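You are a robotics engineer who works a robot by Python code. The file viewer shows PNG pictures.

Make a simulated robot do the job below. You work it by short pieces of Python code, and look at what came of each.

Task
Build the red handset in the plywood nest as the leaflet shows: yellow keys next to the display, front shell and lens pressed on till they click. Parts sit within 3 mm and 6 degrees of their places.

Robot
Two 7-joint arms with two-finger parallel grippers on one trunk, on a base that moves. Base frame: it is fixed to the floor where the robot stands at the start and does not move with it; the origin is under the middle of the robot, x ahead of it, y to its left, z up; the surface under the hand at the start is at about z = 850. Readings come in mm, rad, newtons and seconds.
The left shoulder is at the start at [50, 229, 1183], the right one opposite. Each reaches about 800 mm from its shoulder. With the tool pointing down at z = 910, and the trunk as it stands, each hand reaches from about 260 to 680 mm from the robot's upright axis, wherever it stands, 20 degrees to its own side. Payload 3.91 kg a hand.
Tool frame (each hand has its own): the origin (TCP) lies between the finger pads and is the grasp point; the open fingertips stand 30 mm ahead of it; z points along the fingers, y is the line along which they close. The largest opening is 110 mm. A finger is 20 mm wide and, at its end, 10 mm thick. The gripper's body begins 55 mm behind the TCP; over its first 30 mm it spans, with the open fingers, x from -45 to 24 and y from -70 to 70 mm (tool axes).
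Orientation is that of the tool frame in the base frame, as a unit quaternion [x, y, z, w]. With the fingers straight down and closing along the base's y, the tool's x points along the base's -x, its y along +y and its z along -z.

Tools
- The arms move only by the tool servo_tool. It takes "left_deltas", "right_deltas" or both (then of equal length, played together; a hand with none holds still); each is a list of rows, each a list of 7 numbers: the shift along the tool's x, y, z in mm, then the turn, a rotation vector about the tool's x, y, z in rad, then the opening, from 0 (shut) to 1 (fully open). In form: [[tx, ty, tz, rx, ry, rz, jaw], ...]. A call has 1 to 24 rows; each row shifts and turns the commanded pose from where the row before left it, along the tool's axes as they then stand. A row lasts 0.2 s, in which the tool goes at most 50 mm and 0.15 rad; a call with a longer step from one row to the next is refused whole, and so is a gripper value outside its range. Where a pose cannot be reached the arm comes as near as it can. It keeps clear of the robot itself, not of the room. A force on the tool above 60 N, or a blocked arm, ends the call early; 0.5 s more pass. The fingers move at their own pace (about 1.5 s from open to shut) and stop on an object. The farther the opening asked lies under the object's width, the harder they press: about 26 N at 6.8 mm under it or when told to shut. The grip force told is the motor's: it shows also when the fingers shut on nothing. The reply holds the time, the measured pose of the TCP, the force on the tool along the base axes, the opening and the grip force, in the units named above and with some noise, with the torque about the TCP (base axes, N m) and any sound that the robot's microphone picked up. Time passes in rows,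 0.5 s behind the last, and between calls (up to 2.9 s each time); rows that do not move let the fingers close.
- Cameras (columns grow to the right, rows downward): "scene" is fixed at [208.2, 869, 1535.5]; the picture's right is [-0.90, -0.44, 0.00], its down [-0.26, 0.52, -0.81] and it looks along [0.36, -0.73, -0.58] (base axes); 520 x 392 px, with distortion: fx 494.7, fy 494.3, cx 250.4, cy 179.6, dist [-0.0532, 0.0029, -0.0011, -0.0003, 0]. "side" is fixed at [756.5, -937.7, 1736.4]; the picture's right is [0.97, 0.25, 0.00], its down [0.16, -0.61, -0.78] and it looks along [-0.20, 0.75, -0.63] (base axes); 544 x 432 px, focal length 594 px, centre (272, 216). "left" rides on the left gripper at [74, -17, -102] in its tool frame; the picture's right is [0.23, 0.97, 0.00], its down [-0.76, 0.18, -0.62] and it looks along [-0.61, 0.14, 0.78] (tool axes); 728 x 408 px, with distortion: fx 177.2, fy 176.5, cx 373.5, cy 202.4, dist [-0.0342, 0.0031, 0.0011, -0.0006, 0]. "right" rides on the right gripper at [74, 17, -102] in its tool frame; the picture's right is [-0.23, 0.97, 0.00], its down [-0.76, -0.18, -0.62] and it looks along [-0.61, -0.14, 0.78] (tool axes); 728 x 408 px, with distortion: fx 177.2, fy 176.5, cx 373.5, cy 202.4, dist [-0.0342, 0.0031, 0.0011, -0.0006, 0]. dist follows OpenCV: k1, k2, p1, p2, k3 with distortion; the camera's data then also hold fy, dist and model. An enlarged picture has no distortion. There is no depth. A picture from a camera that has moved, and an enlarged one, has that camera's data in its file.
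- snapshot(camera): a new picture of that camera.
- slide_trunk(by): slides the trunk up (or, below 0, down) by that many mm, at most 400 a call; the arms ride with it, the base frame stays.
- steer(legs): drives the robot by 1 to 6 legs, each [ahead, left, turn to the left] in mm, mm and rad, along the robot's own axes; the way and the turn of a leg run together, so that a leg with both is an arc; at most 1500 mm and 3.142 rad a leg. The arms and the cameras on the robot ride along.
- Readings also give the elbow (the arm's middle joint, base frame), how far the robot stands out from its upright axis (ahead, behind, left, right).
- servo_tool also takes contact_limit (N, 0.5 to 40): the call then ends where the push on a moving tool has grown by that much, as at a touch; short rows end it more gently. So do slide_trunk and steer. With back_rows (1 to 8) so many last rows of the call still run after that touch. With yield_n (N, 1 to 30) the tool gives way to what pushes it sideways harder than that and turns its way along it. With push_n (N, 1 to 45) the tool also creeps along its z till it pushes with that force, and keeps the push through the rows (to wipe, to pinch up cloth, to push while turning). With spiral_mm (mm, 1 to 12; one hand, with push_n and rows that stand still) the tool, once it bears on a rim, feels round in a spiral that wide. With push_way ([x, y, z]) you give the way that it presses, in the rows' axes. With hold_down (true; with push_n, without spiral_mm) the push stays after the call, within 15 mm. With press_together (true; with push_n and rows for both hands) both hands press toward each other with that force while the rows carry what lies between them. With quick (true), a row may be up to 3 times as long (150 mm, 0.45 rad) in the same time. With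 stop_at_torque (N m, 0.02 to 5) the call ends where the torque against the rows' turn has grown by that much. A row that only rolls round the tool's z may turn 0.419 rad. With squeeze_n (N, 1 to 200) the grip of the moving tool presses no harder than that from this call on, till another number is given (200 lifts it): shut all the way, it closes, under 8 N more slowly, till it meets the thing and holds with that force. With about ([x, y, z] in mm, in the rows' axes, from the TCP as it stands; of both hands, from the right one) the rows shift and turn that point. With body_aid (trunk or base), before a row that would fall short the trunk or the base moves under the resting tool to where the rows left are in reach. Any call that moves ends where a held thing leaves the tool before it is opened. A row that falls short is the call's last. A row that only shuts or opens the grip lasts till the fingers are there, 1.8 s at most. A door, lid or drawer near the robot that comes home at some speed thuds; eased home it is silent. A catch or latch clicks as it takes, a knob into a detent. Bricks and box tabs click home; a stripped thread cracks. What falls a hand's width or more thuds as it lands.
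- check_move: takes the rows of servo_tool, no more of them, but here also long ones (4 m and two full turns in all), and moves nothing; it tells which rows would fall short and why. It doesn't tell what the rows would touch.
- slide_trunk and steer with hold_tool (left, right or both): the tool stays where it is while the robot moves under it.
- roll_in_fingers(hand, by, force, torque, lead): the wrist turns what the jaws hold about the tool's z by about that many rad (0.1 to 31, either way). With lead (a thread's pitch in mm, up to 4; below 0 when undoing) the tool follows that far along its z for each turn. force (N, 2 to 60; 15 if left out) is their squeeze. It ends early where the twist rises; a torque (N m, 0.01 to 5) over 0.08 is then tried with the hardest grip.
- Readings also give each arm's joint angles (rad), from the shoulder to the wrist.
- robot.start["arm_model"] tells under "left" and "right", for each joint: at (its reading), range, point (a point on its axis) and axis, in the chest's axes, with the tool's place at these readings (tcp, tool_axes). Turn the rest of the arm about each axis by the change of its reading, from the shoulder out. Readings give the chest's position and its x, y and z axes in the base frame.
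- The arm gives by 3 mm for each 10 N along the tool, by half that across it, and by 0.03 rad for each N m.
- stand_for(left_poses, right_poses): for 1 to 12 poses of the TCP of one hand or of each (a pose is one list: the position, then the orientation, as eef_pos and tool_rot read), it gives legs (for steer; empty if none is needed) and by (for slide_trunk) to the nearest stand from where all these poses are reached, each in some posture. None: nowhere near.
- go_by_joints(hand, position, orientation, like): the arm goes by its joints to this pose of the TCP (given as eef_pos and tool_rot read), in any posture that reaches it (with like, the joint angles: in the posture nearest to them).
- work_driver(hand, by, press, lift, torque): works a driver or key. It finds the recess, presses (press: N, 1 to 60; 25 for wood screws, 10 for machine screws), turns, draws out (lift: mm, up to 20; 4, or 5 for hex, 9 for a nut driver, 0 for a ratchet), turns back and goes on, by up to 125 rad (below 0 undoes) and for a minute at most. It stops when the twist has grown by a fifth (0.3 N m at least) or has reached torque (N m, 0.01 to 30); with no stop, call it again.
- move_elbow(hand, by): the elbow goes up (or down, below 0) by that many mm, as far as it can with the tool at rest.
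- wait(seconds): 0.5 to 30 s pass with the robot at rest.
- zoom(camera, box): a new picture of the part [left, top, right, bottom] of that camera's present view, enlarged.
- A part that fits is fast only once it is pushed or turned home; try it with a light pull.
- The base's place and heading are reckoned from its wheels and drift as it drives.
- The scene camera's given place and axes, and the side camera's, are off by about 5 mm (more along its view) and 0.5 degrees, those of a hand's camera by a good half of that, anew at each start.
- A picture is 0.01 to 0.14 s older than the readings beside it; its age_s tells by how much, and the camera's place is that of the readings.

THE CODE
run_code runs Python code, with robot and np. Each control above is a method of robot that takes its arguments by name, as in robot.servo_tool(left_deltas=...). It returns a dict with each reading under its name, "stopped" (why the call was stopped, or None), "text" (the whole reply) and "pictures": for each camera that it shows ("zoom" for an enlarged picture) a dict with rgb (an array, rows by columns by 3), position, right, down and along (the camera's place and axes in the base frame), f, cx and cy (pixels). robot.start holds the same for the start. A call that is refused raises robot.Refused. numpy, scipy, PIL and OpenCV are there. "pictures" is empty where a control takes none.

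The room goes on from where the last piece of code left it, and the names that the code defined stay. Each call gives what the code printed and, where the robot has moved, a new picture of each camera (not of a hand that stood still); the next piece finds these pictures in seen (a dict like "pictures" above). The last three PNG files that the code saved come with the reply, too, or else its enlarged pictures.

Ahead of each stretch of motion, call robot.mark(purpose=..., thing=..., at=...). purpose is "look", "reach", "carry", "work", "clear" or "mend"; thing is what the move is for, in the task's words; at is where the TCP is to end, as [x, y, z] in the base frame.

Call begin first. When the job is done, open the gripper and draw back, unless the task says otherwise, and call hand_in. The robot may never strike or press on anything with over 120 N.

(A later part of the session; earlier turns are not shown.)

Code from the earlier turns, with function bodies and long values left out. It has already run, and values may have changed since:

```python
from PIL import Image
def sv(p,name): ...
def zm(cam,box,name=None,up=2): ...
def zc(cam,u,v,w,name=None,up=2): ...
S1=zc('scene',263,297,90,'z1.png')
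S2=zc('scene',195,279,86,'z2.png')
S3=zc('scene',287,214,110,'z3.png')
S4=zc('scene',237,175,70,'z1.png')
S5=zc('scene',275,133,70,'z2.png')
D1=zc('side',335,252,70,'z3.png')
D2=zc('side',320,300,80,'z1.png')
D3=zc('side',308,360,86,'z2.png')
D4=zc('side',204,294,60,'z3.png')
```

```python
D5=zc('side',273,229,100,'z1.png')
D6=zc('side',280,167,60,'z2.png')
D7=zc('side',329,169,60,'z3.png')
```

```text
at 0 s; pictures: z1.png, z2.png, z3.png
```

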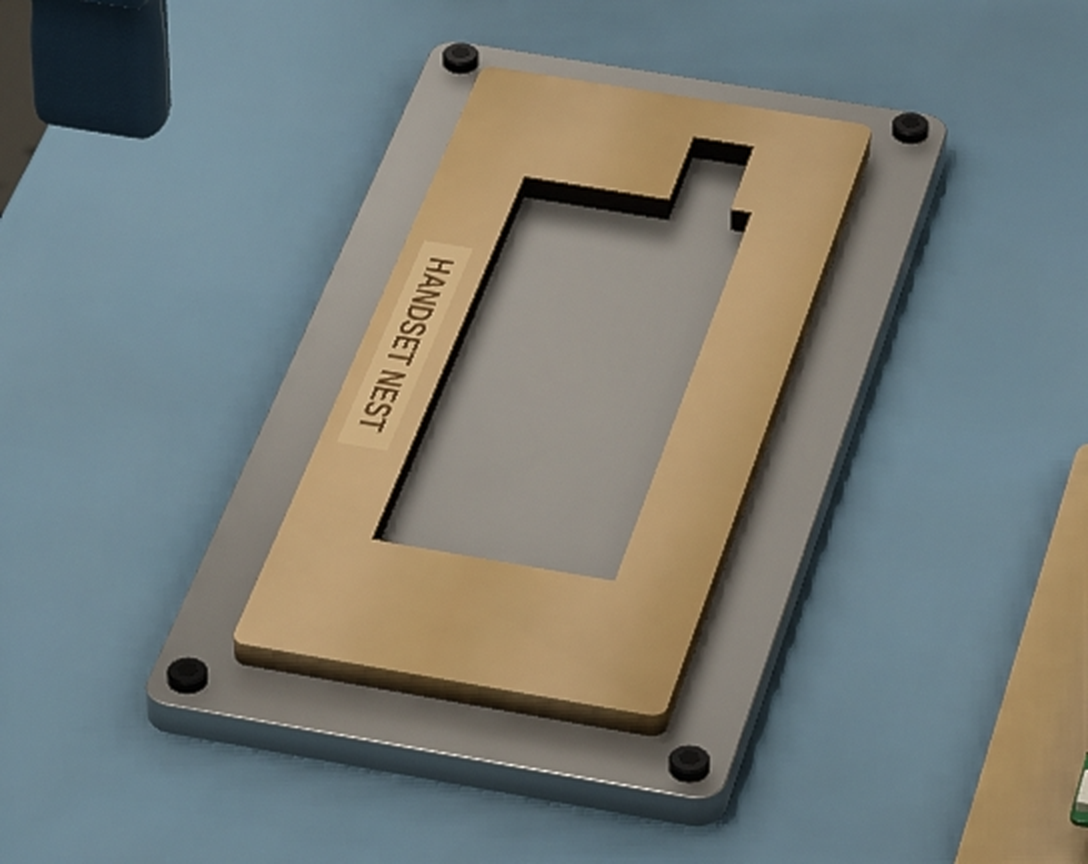

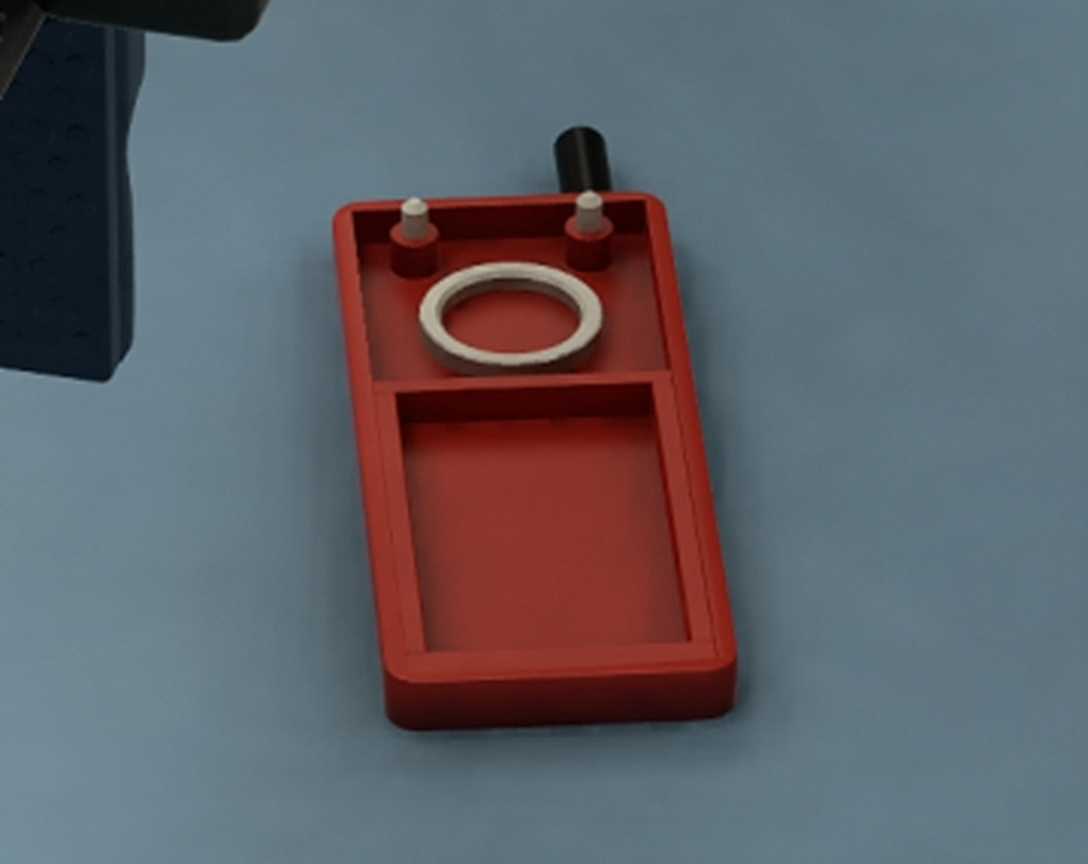

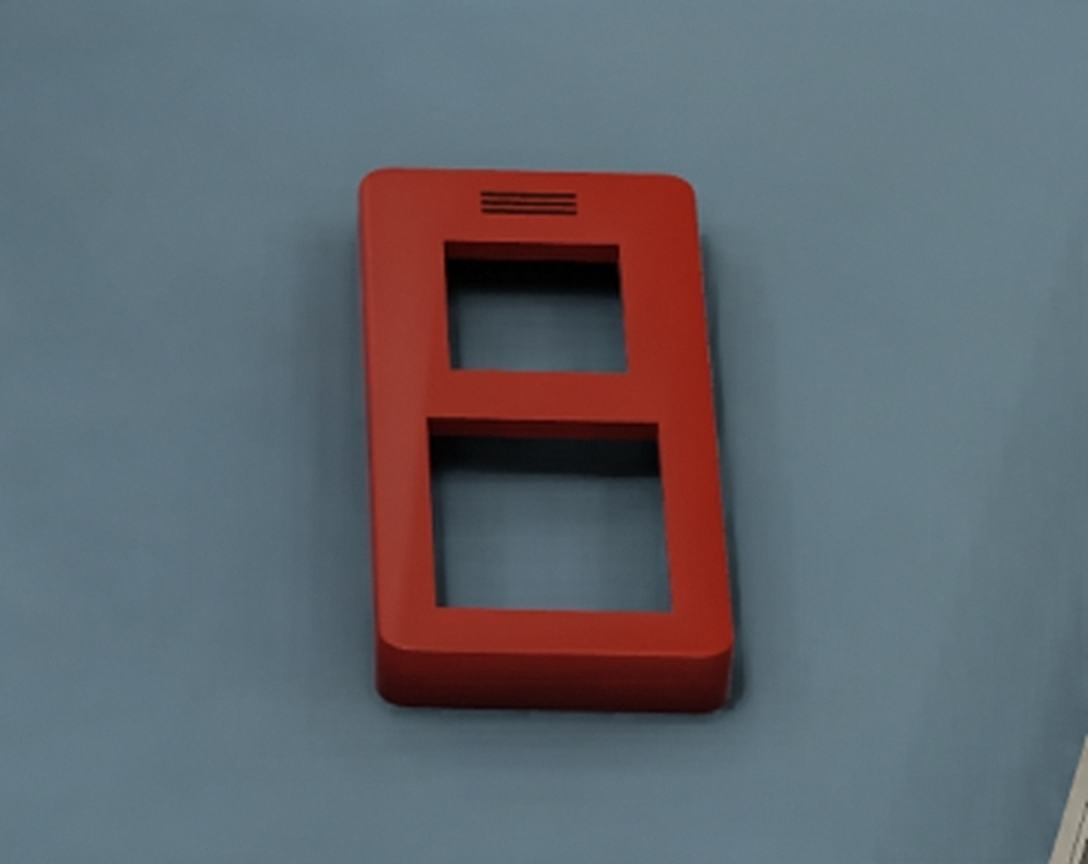

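```python
L1=zc('left',300,136,140,'z1.png')
L2=zc('left',414,165,140,'z2.png')
L3=zc('left',220,180,200,'z3.png')
for p in (L1,L2,L3): print({k:v for k,v in p.items() if k!='rgb'})
```

```text
{'position': array([ 334.9,  203.2, 1237.4]), 'right': array([-0.2278,  0.9737, -0.002 ]), 'down': array([0.762 , 0.1796, 0.6221]), 'along': array([ 0.6061,  0.1402, -0.7829]), 'f': 876.6, 'cx': 739.6, 'cy': 544.1, 'age_s': 0.027}
{'position': array([ 334.9,  203.2, 1237.4]), 'right': array([-0.2278,  0.9737, -0.002 ]), 'down': array([0.762 , 0.1796, 0.6221]), 'along': array([ 0.6061,  0.1402, -0.7829]), 'f': 899.1, 'cx': 152.7, 'cy': 399.4, 'age_s': 0.027}
{'position': array([ 334.9,  203.2, 1237.4]), 'right': array([-0.2278,  0.9737, -0.002 ]), 'down': array([0.762 , 0.1796, 0.6221]), 'along': array([ 0.6061,  0.1402, -0.7829]), 'f': 592.6, 'cx': 907.5, 'cy': 286.9, 'age_s': 0.027}
at 0 s; pictures: z1.png, z2.png, z3.png
```

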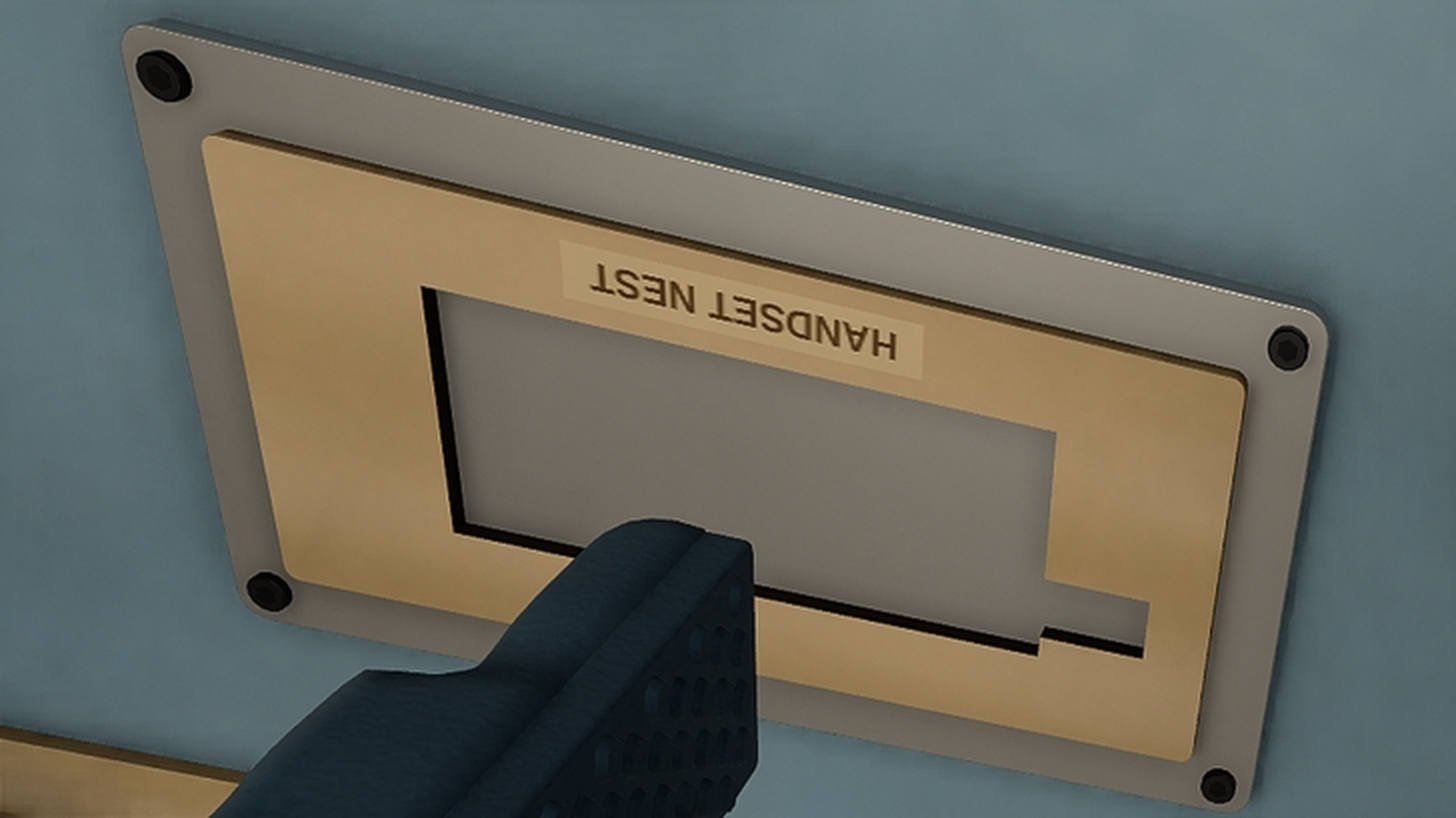

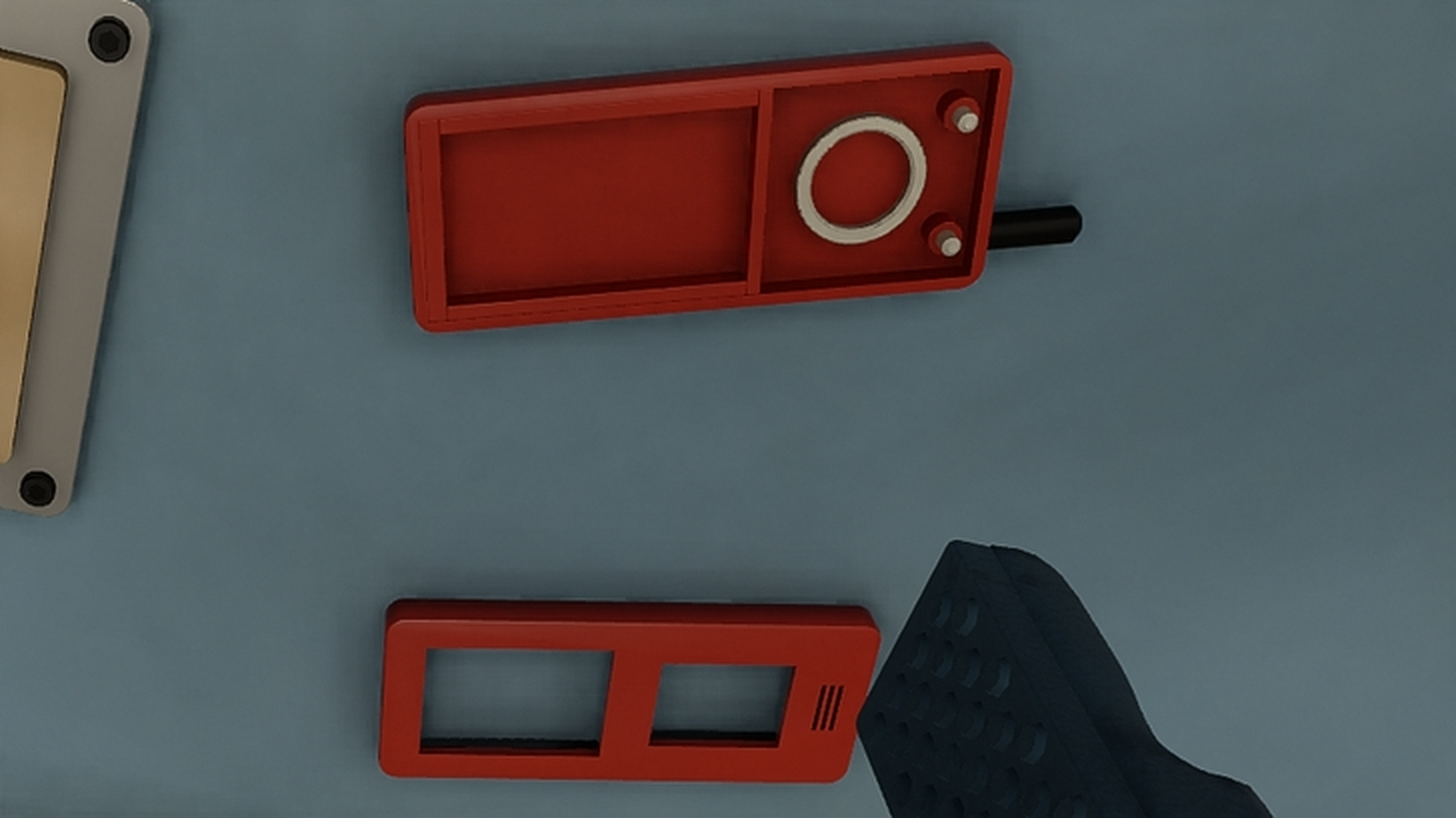

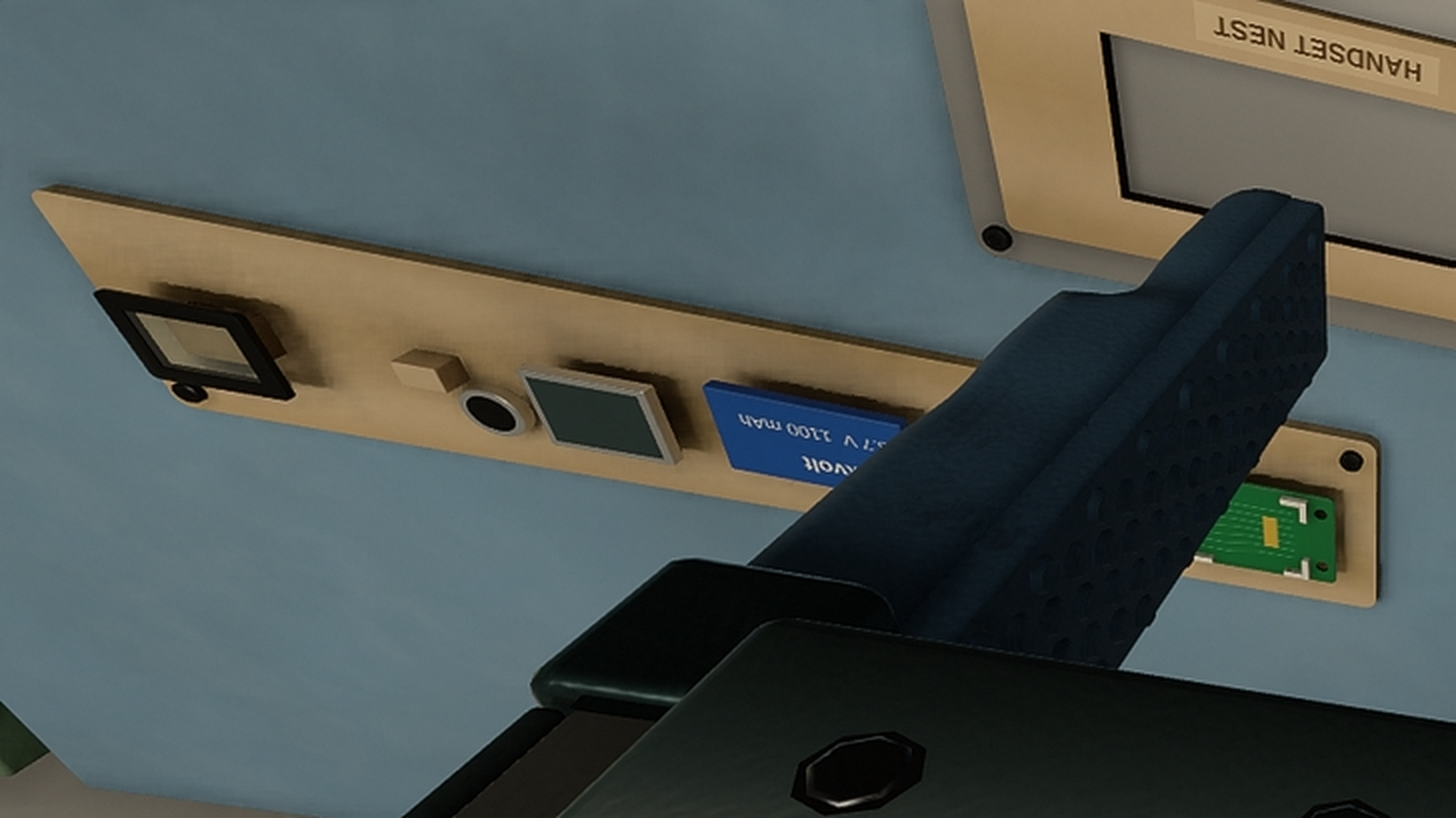

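```python
R1=zc('right',472,92,170,'z1.png')
R2=zc('right',380,180,150,'z2.png')
R3=zc('right',335,78,100,'z3.png')
for p in (R1,R2,R3): print({k:v for k,v in p.items() if k!='rgb'})
print(robot.start['arm_model'])
print([m for m in dir(robot) if not m.startswith('_')])
```

```text
{'position': array([ 413.9,  -87.3, 1246.9]), 'right': array([ 2.273e-01,  9.738e-01, -4.000e-04]), 'down': array([ 0.7616, -0.1775,  0.6233]), 'along': array([ 0.6069, -0.1419, -0.782 ]), 'f': 681.8, 'cx': -39.3, 'cy': 652.6, 'age_s': 0.035}
{'position': array([ 413.9,  -87.3, 1246.9]), 'right': array([ 2.273e-01,  9.738e-01, -4.000e-04]), 'down': array([ 0.7616, -0.1775,  0.6233]), 'along': array([ 0.6069, -0.1419, -0.782 ]), 'f': 847.9, 'cx': 331.8, 'cy': 313.8, 'age_s': 0.035}
{'position': array([ 413.9,  -87.3, 1246.9]), 'right': array([ 2.273e-01,  9.738e-01, -4.000e-04]), 'down': array([ 0.7616, -0.1775,  0.6233]), 'along': array([ 0.6069, -0.1419, -0.782 ]), 'f': 1194.4, 'cx': 632.3, 'cy': 1069.3, 'age_s': 0.035}
{'left': {'at': [1.60518, 0.85731, -1.13795, 1.90276, 1.75475, -1.99386, 1.09048], 'range': [[-1.15192, 2.96706], [-0.40143, 2.56563], [-2.56563, 2.56563], [0.03491, 2.51327], [-2.86234, 2.86234], [-2.00713, 2.00713], [-3.00197, 3.00197]], 'point': [[50.0, 164.6, 0.0], [50.0, 229.0, 0.0], [110.8, 299.3, 2.1], [266.2, 451.5, 15.8], [323.4, 384.3, 58.6], [409.4, 219.5, 142.5], [409.4, 219.4, 87.5]], 'axis': [[0.0, -1.0, 0.0], [-0.0344, 0.0, 0.9994], [-0.6541, -0.7561, -0.0225], [0.3482, -0.2745, -0.8963], [-0.4216, 0.8081, -0.4113], [-0.8868, -0.4621, 0.0011], [0.0007, 0.0011, 1.0]], 'slides': [False, False, False, False, False, False, False], 'tcp': [409.3, 219.3, -47.5], 'tool_axes': [[-1.0, -0.0001, 0.0007], [-0.0001, 1.0, -0.0011], [-0.0007, -0.0011, -1.0]]}, 'right': {'at':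 [1.67883, 0.42516, -1.24058, 1.46939, -1.50535, 1.95285, -2.06787], 'range': [[-1.15192, 2.96706], [-0.40143, 2.56563], [-2.56563, 2.56563], [0.03491, 2.51327], [-2.86234, 2.86234], [-2.00713, 2.00713], [-3.00197, 3.00197]], 'point': [[50.0, -164.6, 0.0], [50.0, -229.0, 0.0], [134.2, -267.4, 9.1], [337.8, -339.6, 37.8], [397.6, -271.3, 74.7], [487.9, -104.9, 150.7], [487.9, -104.9, 95.7]], 'axis': [[0.0, -1.0, 0.0], [0.1079, 0.0, -0.9942], [0.9057, -0.4124, 0.0983], [-0.235, -0.2954, 0.926], [0.4427, 0.8156, 0.3726], [-0.8789, 0.4771, -0.0002], [0.0, -0.0004, -1.0]], 'slides': [False, False, False, False, False, False, False], 'tcp': [487.9, -105.0, -39.3], 'tool_axes': [[-1.0, 0.0002, 0.0], [0.0002, 1.0, -0.0004], [0.0, -0.0004, -1.0]]}}
['Refused', 'start']
at 0 s; pictures: z1.png, z2.png, z3.png
```

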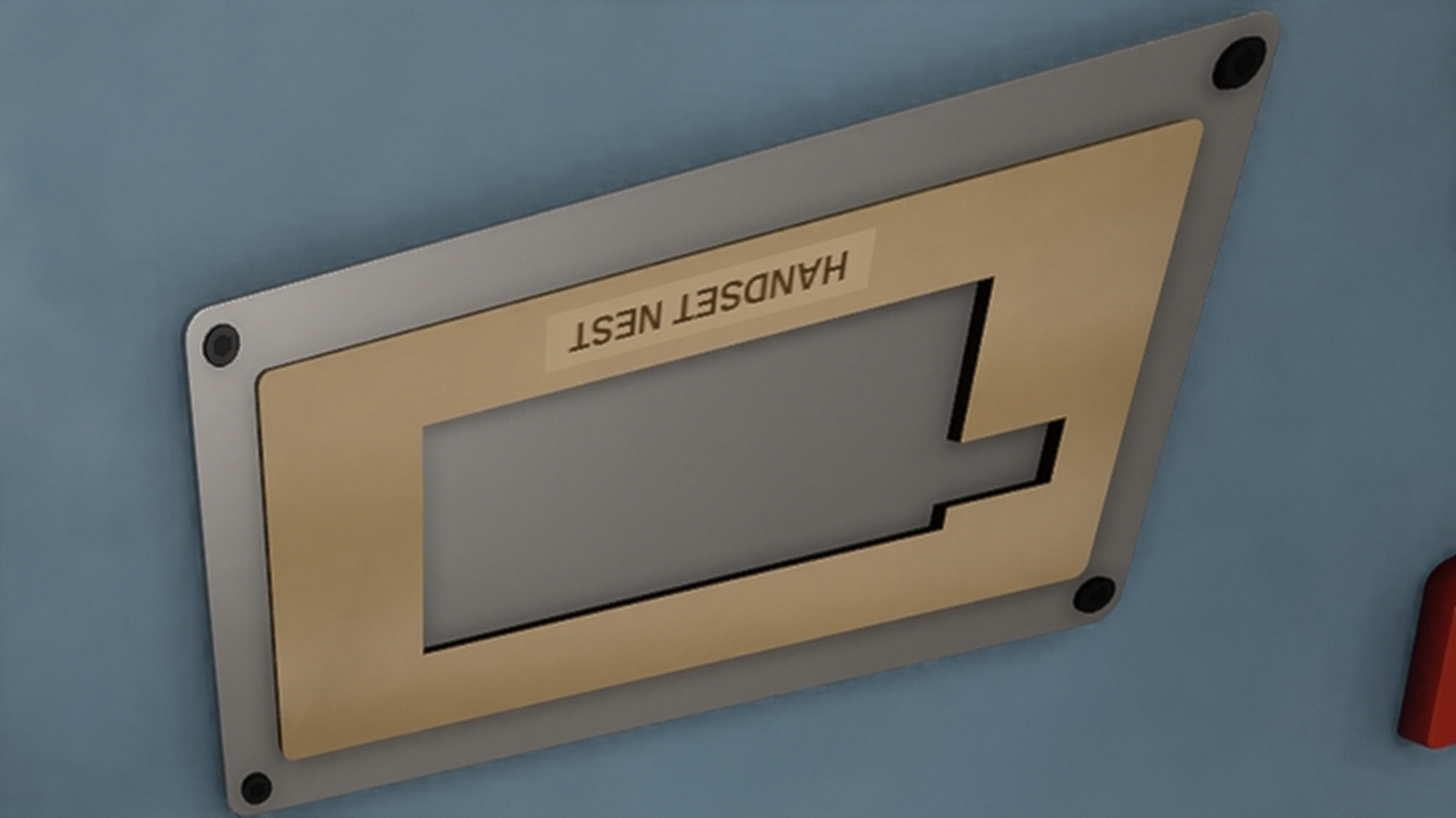

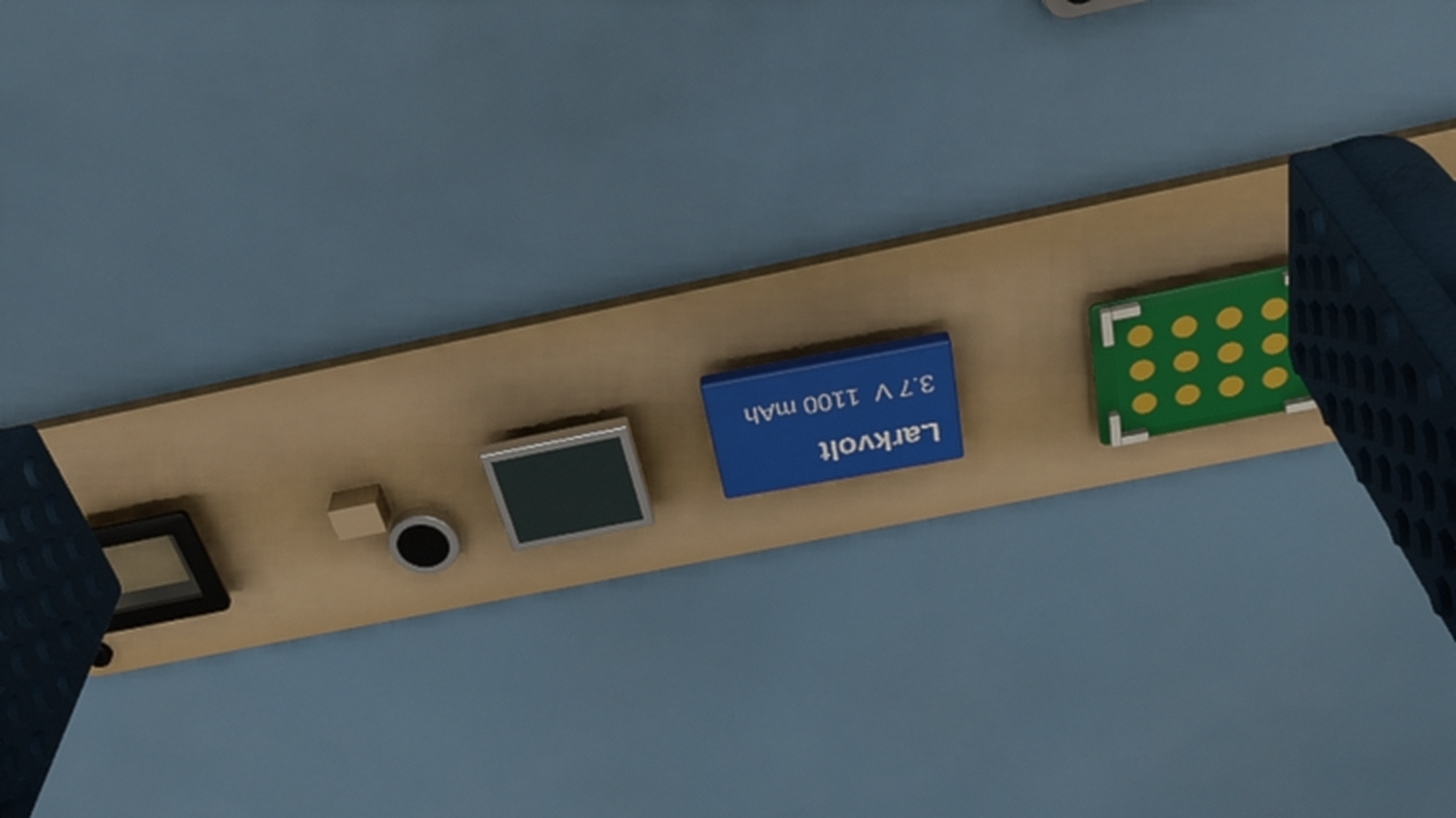

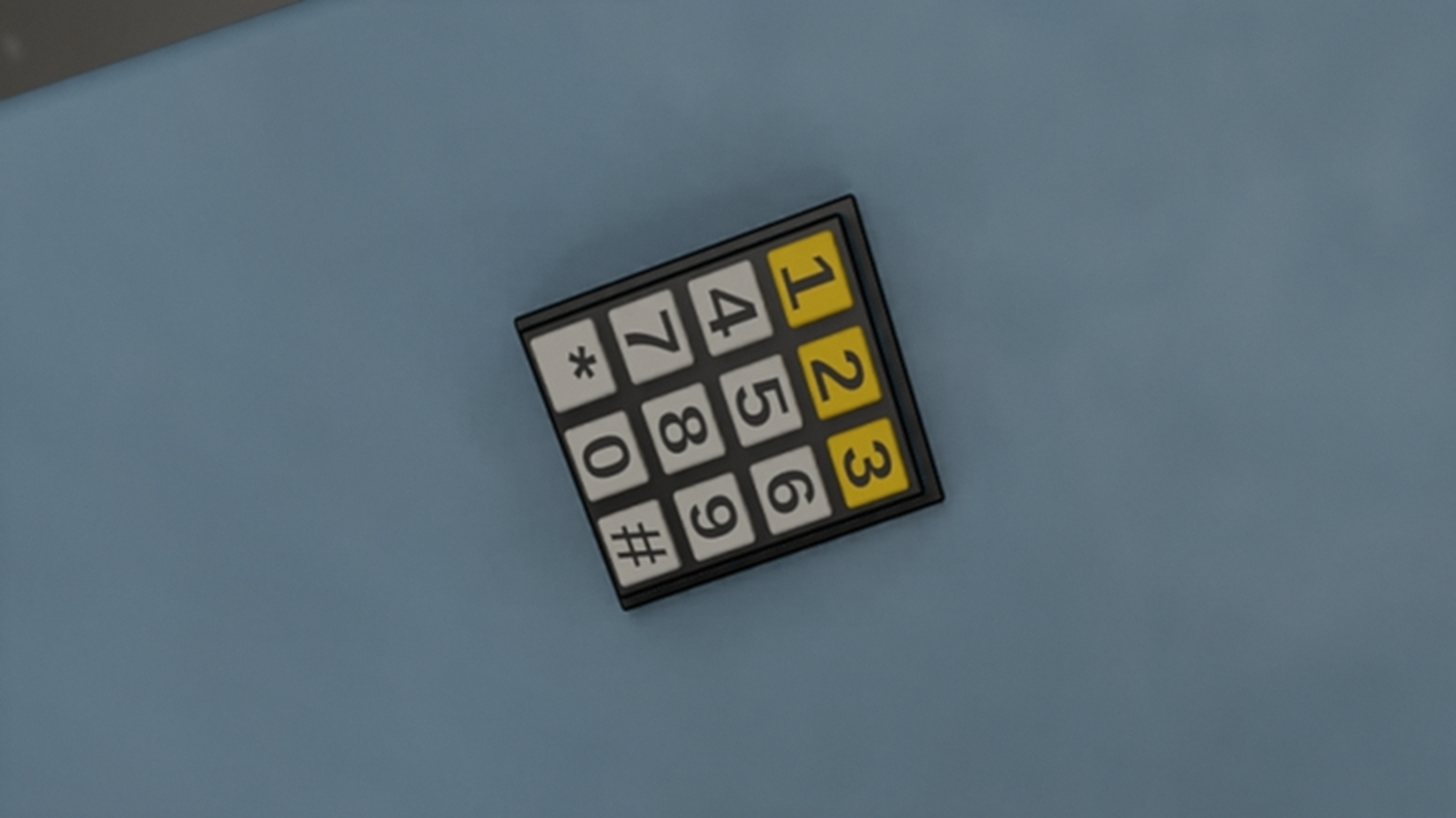

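```python
from scipy.spatial.transform import Rotation as Rot
from scipy.optimize import least_squares
np.set_printoptions(precision=2,suppress=True,linewidth=160)
for n,ps in dict(scene=[S1,S2,S3,S4,S5],side=[D1,D2,D3,D4,D5,D6,D7],left=[L1,L2,L3],right=[R1,R2,R3]).items():
    for p in ps: p['cam']=n
OBS=[]
def add(p,**kw):
    for k,v in kw.items(): OBS.append((p,k,np.array(v,float)/2))
add(S3,P_fr=(548,143),P_nr=(749,203),P_nl=(545,517),P_fl=(329,448),A_f0=(347,455),A_f1=(303,517),A_n1=(362,536),A_n0=(407,474),s_fr=(517,31),s_nr=(916,144),s_nl=(578,695),s_fl=(130,545))
add(D5,P_nl=(525,177),P_nr=(373,539),P_fr=(615,579),P_fl=(751,213),A_f0=(731,210),A_f1=(753,147),A_n1=(694,138),A_n0=(670,199),s_nl=(460,55),s_fl=(910,124),s_fr=(689,759),s_nr=(187,671))
add(L1,P_nr=(421,286),P_nl=(1056,432),A_n0=(1046,579),A_n1=(1149,602),A_f1=(1143,658),A_f0=(1040,638),P_fl=(1038,656),P_fr=(454,532),s_nr=(160,77),s_nl=(1289,349),s_fl=(1218,787),s_fr=(267,594))
add(R1,P_nr=(423,427),P_nl=(994,277),A_n0=(962,442),A_n1=(1066,417),A_f1=(1050,482),A_f0=(946,508),P_fl=(942,528),P_fr=(423,654),s_nr=(221,345),s_nl=(1244,62),s_fl=(1098,595),s_fr=(257,789))
add(S2,Kw_fr=(521,108),Kw_nr=(719,145),Kw_nl=(626,360),Kw_fl=(421,320),Dw_fr=(413,382),Dw_nr=(574,415),Dw_nl=(500,583),Dw_fl=(333,548))
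add(D7,Dw_nl=(444,240),Dw_fl=(619,245),Dw_fr=(627,374),Dw_nr=(450,369),Kw_nl=(427,418),Kw_fl=(658,423),Kw_fr=(671,612),Kw_nr=(436,606))
add(L2,Kw_nr=(427,648),Kw_nl=(614,651),Kw_fl=(600,756),Kw_fr=(419,753),Dw_nr=(662,664),Dw_nl=(797,666),Dw_fl=(779,747),Dw_fr=(649,745))
add(S1,Bb_fr=(454,50),Bb_nr=(684,74),Bb_nl=(644,383),Bb_fl=(402,357),pin_f=(400,553),pin_n=(577,574),Sc_fr=(378,368),Sc_nr=(662,401),Sc_nl=(632,640),Sc_fl=(334,606))
add(D6,Bb_nl=(396,393),Bb_fl=(652,381),Bb_fr=(692,641),Bb_nr=(425,653),pin_n=(415,201),pin_f=(589,194),Sc_nl=(352,211),Sc_fl=(646,200),Sc_fr=(671,370),Sc_nr=(372,382))
add(L2,Bb_nr=(441,135),Bb_nl=(758,106),Bb_fl=(747,281),Bb_fr=(447,305),pin_n=(968,123),pin_f=(951,246),Sc_nl=(1000,68),Sc_fl=(969,276),Sc_fr=(760,293),Sc_nr=(774,89))
add(S4,p0f=(631,215),p0m=(687,231),p0n=(743,247),p3f=(537,319),p3m=(594,335),p3n=(650,352),h_f=(322,531),h_n=(474,577),ts_nl=(566,693))
add(D1,p3n=(466,424),p3m=(537,436),p3f=(609,448),p0n=(424,581),p0m=(496,594),p0f=(569,607),h_n=(524,129),h_f=(703,158),ts_nl=(396,118))
add(R2,p0n=(1139,335),p0m=(1141,370),p0f=(1144,403),p3n=(1274,309),p3m=(1274,343),p3f=(1275,377))
add(L3,h_n=(1321,514),h_f=(1322,566),ts_nl=(1351,462))
add(S5,Ds_fr=(478,346),Ds_nr=(617,379),Ds_nl=(538,472),Ds_fl=(397,437),spk=(537,319),ts_fr=(675,67),Ln_fr=(751,70),Ln_fl=(693,137),Ln_nl=(797,159))
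add(D2,Ds_nl=(455,509),Ds_fl=(638,544),Ds_fr=(594,724),Ds_nr=(406,686))
add(R2,Ds_nr=(492,464),Ds_nl=(620,436),Ds_fl=(642,519),Ds_fr=(519,545),spk=(423,546))
add(L3,Ds_nr=(529,378),Ds_nl=(635,398),Ds_fl=(664,459),Ds_fr=(559,440),spk=(491,414),Ln_nr=(128,312),Ln_nl=(225,329))
add(D3,spk=(711,134),ts_fr=(696,771),Ln_nl=(456,388),Ln_fl=(609,416),Ln_fr=(567,587),Ln_nr=(413,555))
add(D4,k1=(495,275),k3=(667,302),k10=(405,485),k12=(579,513))
add(R3,k1=(809,279),k3=(867,463),k10=(572,366),k12=(638,544))
CAMS=['scene','side','left','right']
CORR={c:np.zeros(6) for c in CAMS}
def camRT(p,corr=None):
    c=(corr or CORR)[p['cam']]
    R=np.array([p['right'],p['down'],p['along']]).T
    u,s,vt=np.linalg.svd(R); R=u@vt
    return R@Rot.from_rotvec(c[3:]).as_matrix(), np.array(p['position'])+R@c[:3]
def proj(p,X,corr=None):
    R,t=camRT(p,corr); q=(np.asarray(X,float)-t)@R
    return np.stack([p['cx']+p['f']*q[...,0]/q[...,2],p['cy']+p['f']*q[...,1]/q[...,2]],-1)
def ray(p,uv):
    R,t=camRT(p); d=R@np.array([(uv[0]-p['cx'])/p['f'],(uv[1]-p['cy'])/p['f'],1]); return t,d/np.linalg.norm(d)
def onz(p,UV,z,up=2):
    t,d=ray(p,np.array(UV,float)/up); return t+d*(z-t[2])/d[2]
def tri(lst):
    A=np.zeros((3,3));b=np.zeros(3)
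    for p,uv in lst:
        t,d=ray(p,uv); M=np.eye(3)-np.outer(d,d); A+=M;b+=M@t
    return np.linalg.solve(A,b)
def BA(verbose=True):
    global CORR,PT
    names=sorted({k for _,k,_ in OBS})
    X0=np.array([tri([(p,uv) for p,k,uv in OBS if k==n]) for n in names])
    idx={n:i for i,n in enumerate(names)}
    sig={'scene':[4,4,7,.007,.007,.007],'side':[4,4,7,.007,.007,.007],'left':[2,2,3,.004,.004,.004],'right':[2,2,3,.004,.004,.004]}
    groups=[[n for n in names if n[:2] in('P_','A_')],[n for n in names if n[:2]=='s_'],[n for n in names if n[:3] in('Kw_','Dw_')],[n for n in names if n[:3] in('Bb_','Sc_')],[n for n in names if n[:3]=='ts_']]
    def res(x):
        corr={c:x[6*i:6*i+6] for i,c in enumerate(CAMS)}
        X=x[24:].reshape(-1,3); r=[]
        byp={}
        for p,k,uv in OBS: byp.setdefault(id(p),[p,[],[]]); byp[id(p)][1].append(idx[k]); byp[id(p)][2].append(uv)
        for p,ii,uv in byp.values(): r.append(((proj(p,X[ii],corr)-np.array(uv))/0.5).ravel())
        for c in CAMS: r.append(corr[c]/sig[c])
        for g in groups:
            z=X[[idx[n] for n in g],2]; r.append((z-z.mean())/0.05)
        return np.concatenate(r)
    x0=np.concatenate([np.concatenate([CORR[c] for c in CAMS]),X0.ravel()])
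    s=least_squares(res,x0,x_scale='jac',loss='soft_l1')
    CORR={c:s.x[6*i:6*i+6] for i,c in enumerate(CAMS)}
    PT={n:s.x[24:].reshape(-1,3)[i] for n,i in idx.items()}
    for c in CAMS: print(c,CORR[c][:3],np.degrees(CORR[c][3:]))
    for n in names:
        e=[np.linalg.norm(proj(p,PT[n])-uv) for p,k,uv in OBS if k==n]
        if verbose: print(n,PT[n],np.array(e))
BA()
```

```text
scene [-0.61 -0.43 11.32] [-0.24 -0.06 -0.37]
side [ 0.61 -0.51 -4.59] [0.09 0.07 0.03]
left [0.49 1.29 2.05] [-0.14  0.11 -0.01]
right [-0.71 -1.84 -2.45] [-0.01  0.12  0.07]
A_f0 [522.36 145.81 864.66] [0.32 0.34 0.43 0.37]
A_f1 [522.04 168.98 864.67] [0.28 0.39 0.2  0.03]
A_n0 [508.24 146.12 864.67] [0.88 0.56 0.1  0.17]
A_n1 [508.37 168.88 864.67] [0.31 0.4  0.02 0.3 ]
Bb_fl [467.1  333.49 859.78] [0.73 0.4  0.32]
Bb_fr [487.79 271.49 859.77] [0.39 0.06 0.64]
Bb_nl [431.67 321.45 859.77] [0.3  0.34 0.27]
Bb_nr [452.16 259.64 859.77] [0.29 1.13 0.69]
Ds_fl [ 665.04 -151.43  871.77] [0.48 0.21 0.62 0.18]
Ds_fr [ 665.24 -186.26  871.92] [0.42 0.5  0.71 1.1 ]
Ds_nl [ 638.19 -151.42  871.88] [0.25 0.13 0.5  0.99]
Ds_nr [ 638.31 -186.18  872.2 ] [0.42 0.6  0.75 2.2 ]
Dw_fl [583.7  388.59 861.34] [0.3  0.15 0.76]
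Dw_fr [590.75 355.56 861.34] [0.5  0.45 0.28]
Dw_nl [558.43 383.26 861.35] [0.4  0.25 0.31]
Dw_nr [565.66 350.24 861.34] [0.24 0.29 0.45]
Kw_fl [596.97 344.24 861.33] [0.88 0.58 0.37]
Kw_fr [606.98 298.14 861.34] [0.46 0.32 0.24]
Kw_nl [564.62 337.06 861.33] [0.65 0.18 0.44]
Kw_nr [574.68 291.21 861.35] [0.23 0.28 0.15]
Ln_fl [ 662.67 -276.46  871.39] [1.86 0.55]
Ln_fr [ 662.84 -306.41  871.32] [0.53 0.32]
Ln_nl [ 640.9  -277.27  871.7 ] [0.75 0.25 0.31]
Ln_nr [ 641.07 -306.19  870.94] [0.88 0.23]
P_fl [526.81 145.73 864.67] [0.14 0.13 0.43 0.25]
P_fr [527.09  20.49 864.68] [0.3  0.79 0.23 0.04]
P_nl [475.66 145.63 864.67] [0.47 0.16 0.19 0.37]
P_nr [475.79  20.52 864.67] [0.35 0.18 0.55 0.3 ]
Sc_fl [455.04 380.22 859.77] [0.31 0.26 0.41]
Sc_fr [469.16 337.14 859.78] [0.34 0.05 0.33]
Sc_nl [413.36 366.32 859.78] [0.18 0.22 0.15]
Sc_nr [427.69 323.37 859.77] [0.1  0.35 0.27]
h_f [664.5   80.78 868.3 ] [0.08 0.1  0.42]
h_n [638.31  80.74 868.28] [0.06 0.03 0.1 ]
k1 [ 402.19 -144.23  860.94] [0.06 0.06]
k10 [ 403.59 -177.33  860.89] [0.29 0.25]
k12 [ 423.66 -176.44  860.83] [0.12 0.12]
k3 [ 422.28 -143.3   860.82] [0.76 0.52]
p0f [661.57 -17.28 868.41] [0.14 0.06 0.13]
p0m [651.45 -17.31 868.41] [0.12 0.13 0.32]
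p0n [641.37 -17.23 868.39] [0.05 0.27 0.48]
p3f [661.51  15.86 868.41] [0.12 0.2  0.27]
p3m [651.38  15.75 868.43] [0.05 0.18 0.3 ]
p3n [641.39  15.82 868.37] [0.08 0.09 0.16]
pin_f [448.48 371.25 865.36] [0.5  0.37 1.24]
pin_n [423.81 363.03 865.26] [0.16 0.48 0.83]
s_fl [553.12 190.19 861.15] [0.24 0.07 0.47 0.17]
s_fr [553.41 -23.79 861.16] [0.64 0.22 0.12 0.14]
s_nl [449.14 190.08 861.15] [0.31 0.42 0.45 0.11]
s_nr [449.31 -23.99 861.15] [0.65 0.11 0.14 0.1 ]
spk [ 666.35 -215.26  862.39] [0.18 0.14 0.16 0.08]
ts_fr [ 684.86 -322.74  859.  ] [0.3 0.2]
ts_nl [618.34  89.31 859.  ] [0.08 0.16 0.22]
at 0 s; pictures: none, as the robot has not moved
```

```python
import cv2
def zbelow(p,top_uv,ztop,bot_uv):
    X=onz(p,top_uv,ztop); t,d=ray(p,np.array(bot_uv)/2)
    s=((X[:2]-t[:2])@d[:2])/(d[:2]@d[:2]); return X,(t+s*d)[2]
print('pocket floor',zbelow(D5,(525,177),864.67,(525,198)),zbelow(S3,(548,143),864.67,(547,164)))
print('bay floor',zbelow(S1,(560,61),859.77,(558,87)),zbelow(D6,(520,387),859.77,(520,420)))
print('shell bottom',zbelow(D6,(560,677),859.77,(560,725)),zbelow(S1,(500,641),859.77,(499,679)))
print('front bottom',zbelow(D7,(550,654),861.34,(550,709)),zbelow(S2,(380,670),861.34,(383,716)))
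print('front plate thick',zbelow(D7,(530,243),861.34,(530,261)),zbelow(D7,(540,420),861.34,(540,438)))
def ortho(p,c,yaw,z,w,h,s=8,name=None,grid=5):
    # picture: columns = part's -v (to the robot's right), rows = -u (toward the robot)
    ca,sa=np.cos(yaw),np.sin(yaw)
    vv=(w/2-(np.arange(int(w*s))+.5)/s); uu=(h/2-(np.arange(int(h*s))+.5)/s)
    V,U=np.meshgrid(vv,uu)
    X=np.stack([c[0]+ca*U-sa*V,c[1]+sa*U+ca*V,np.full_like(U,z)],-1)
    uv=proj(p,X)-.5
    im=cv2.remap(p['rgb'],uv[...,0].astype('f4'),uv[...,1].astype('f4'),cv2.INTER_CUBIC)
    im=np.clip((im/255.)**0.7*255,0,255).astype('u1')
    if grid:
        o=im.copy()
        for v in np.arange(-(w//2//grid)*grid,w/2,grid):
            x=int(round((w/2-v)*s-.5)); cv2.line(o,(x,0),(x,im.shape[0]),(255,255,0) if v==0 else (255,255,255),1)
        for u in np.arange(-(h//2//grid)*grid,h/2,grid):
            y=int(round((h/2-u)*s-.5)); cv2.line(o,(0,y),(im.shape[1],y),(255,255,0) if u==0 else (255,255,255),1)
        im=cv2.addWeighted(im,.75,o,.25,0)
        for v in np.arange(-(w//2//10)*10,w/2,10): cv2.putText(im,'%d'%v,(int((w/2-v)*s)+2,12),0,.4,(255,255,0),1)
        for u in np.arange(-(h//2//10)*10,h/2,10): cv2.putText(im,'%d'%u,(2,int((h/2-u)*s)-2),0,.4,(255,255,0),1)
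    if name: Image.fromarray(im).save(name)
    return im
def yaw_of(a,b): d=a-b; return np.arctan2(-d[0],d[1])
yb=np.mean([yaw_of(PT['Sc_fl']+PT['Sc_nl'],PT['Bb_fr']+PT['Bb_nr'])]); print(np.degrees(yb))
yf=yaw_of(PT['Dw_fl']+PT['Dw_nl'],PT['Kw_fr']+PT['Kw_nr']); print(np.degrees(yf))
def ev(y): return np.array([-np.sin(y),np.cos(y),0])
def eu(y): return np.array([np.cos(y),np.sin(y),0])
cb=(PT['Sc_fl']+PT['Sc_nl'])/2-59*ev(yb); print(cb)
cf=(PT['Dw_fl']+PT['Dw_nl'])/2-43*ev(yf); print(cf)
a=np.vstack([ortho(p,cb,yb,859.77,170,64) for p in (S1,L2)]); Image.fromarray(a).save('z1.png')
a=np.vstack([ortho(p,cf,yf,861.34,150,64) for p in (S2,D7)]); Image.fromarray(a).save('z2.png')
a=np.vstack([ortho(p,[651.4,28.5],0,868.4,140,60,s=9) for p in (S4,D1)]); Image.fromarray(a).save('z3.png')
```

```text
pocket floor (array([475.73, 145.65, 864.67]), np.float64(858.7874408575273)) (array([527.17,  20.25, 864.67]), np.float64(858.3889699400628))
bay floor (array([471.43, 266.06, 859.77]), np.float64(853.7570342678296)) (array([448.87, 327.36, 859.77]), np.float64(853.979213995931))
shell bottom (array([471.85, 258.32, 859.77]), np.float64(851.4727513069789)) (array([430.48, 375.04, 859.77]), np.float64(851.1463915769779))
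front bottom (array([592.2 , 283.87, 861.34]), np.float64(851.8993454925572)) (array([565.22, 404.7 , 861.34]), np.float64(851.4097393151912))
front plate thick (array([570.9 , 385.75, 861.34]), np.float64(858.1838100432948)) (array([580.54, 340.62, 861.34]), np.float64(858.2175192181213))
18.375439451257364
12.22022496081583
[452.8  317.28 859.78]
[580.17 343.9  861.35]
at 0 s; pictures: z1.png, z2.png, z3.png
```

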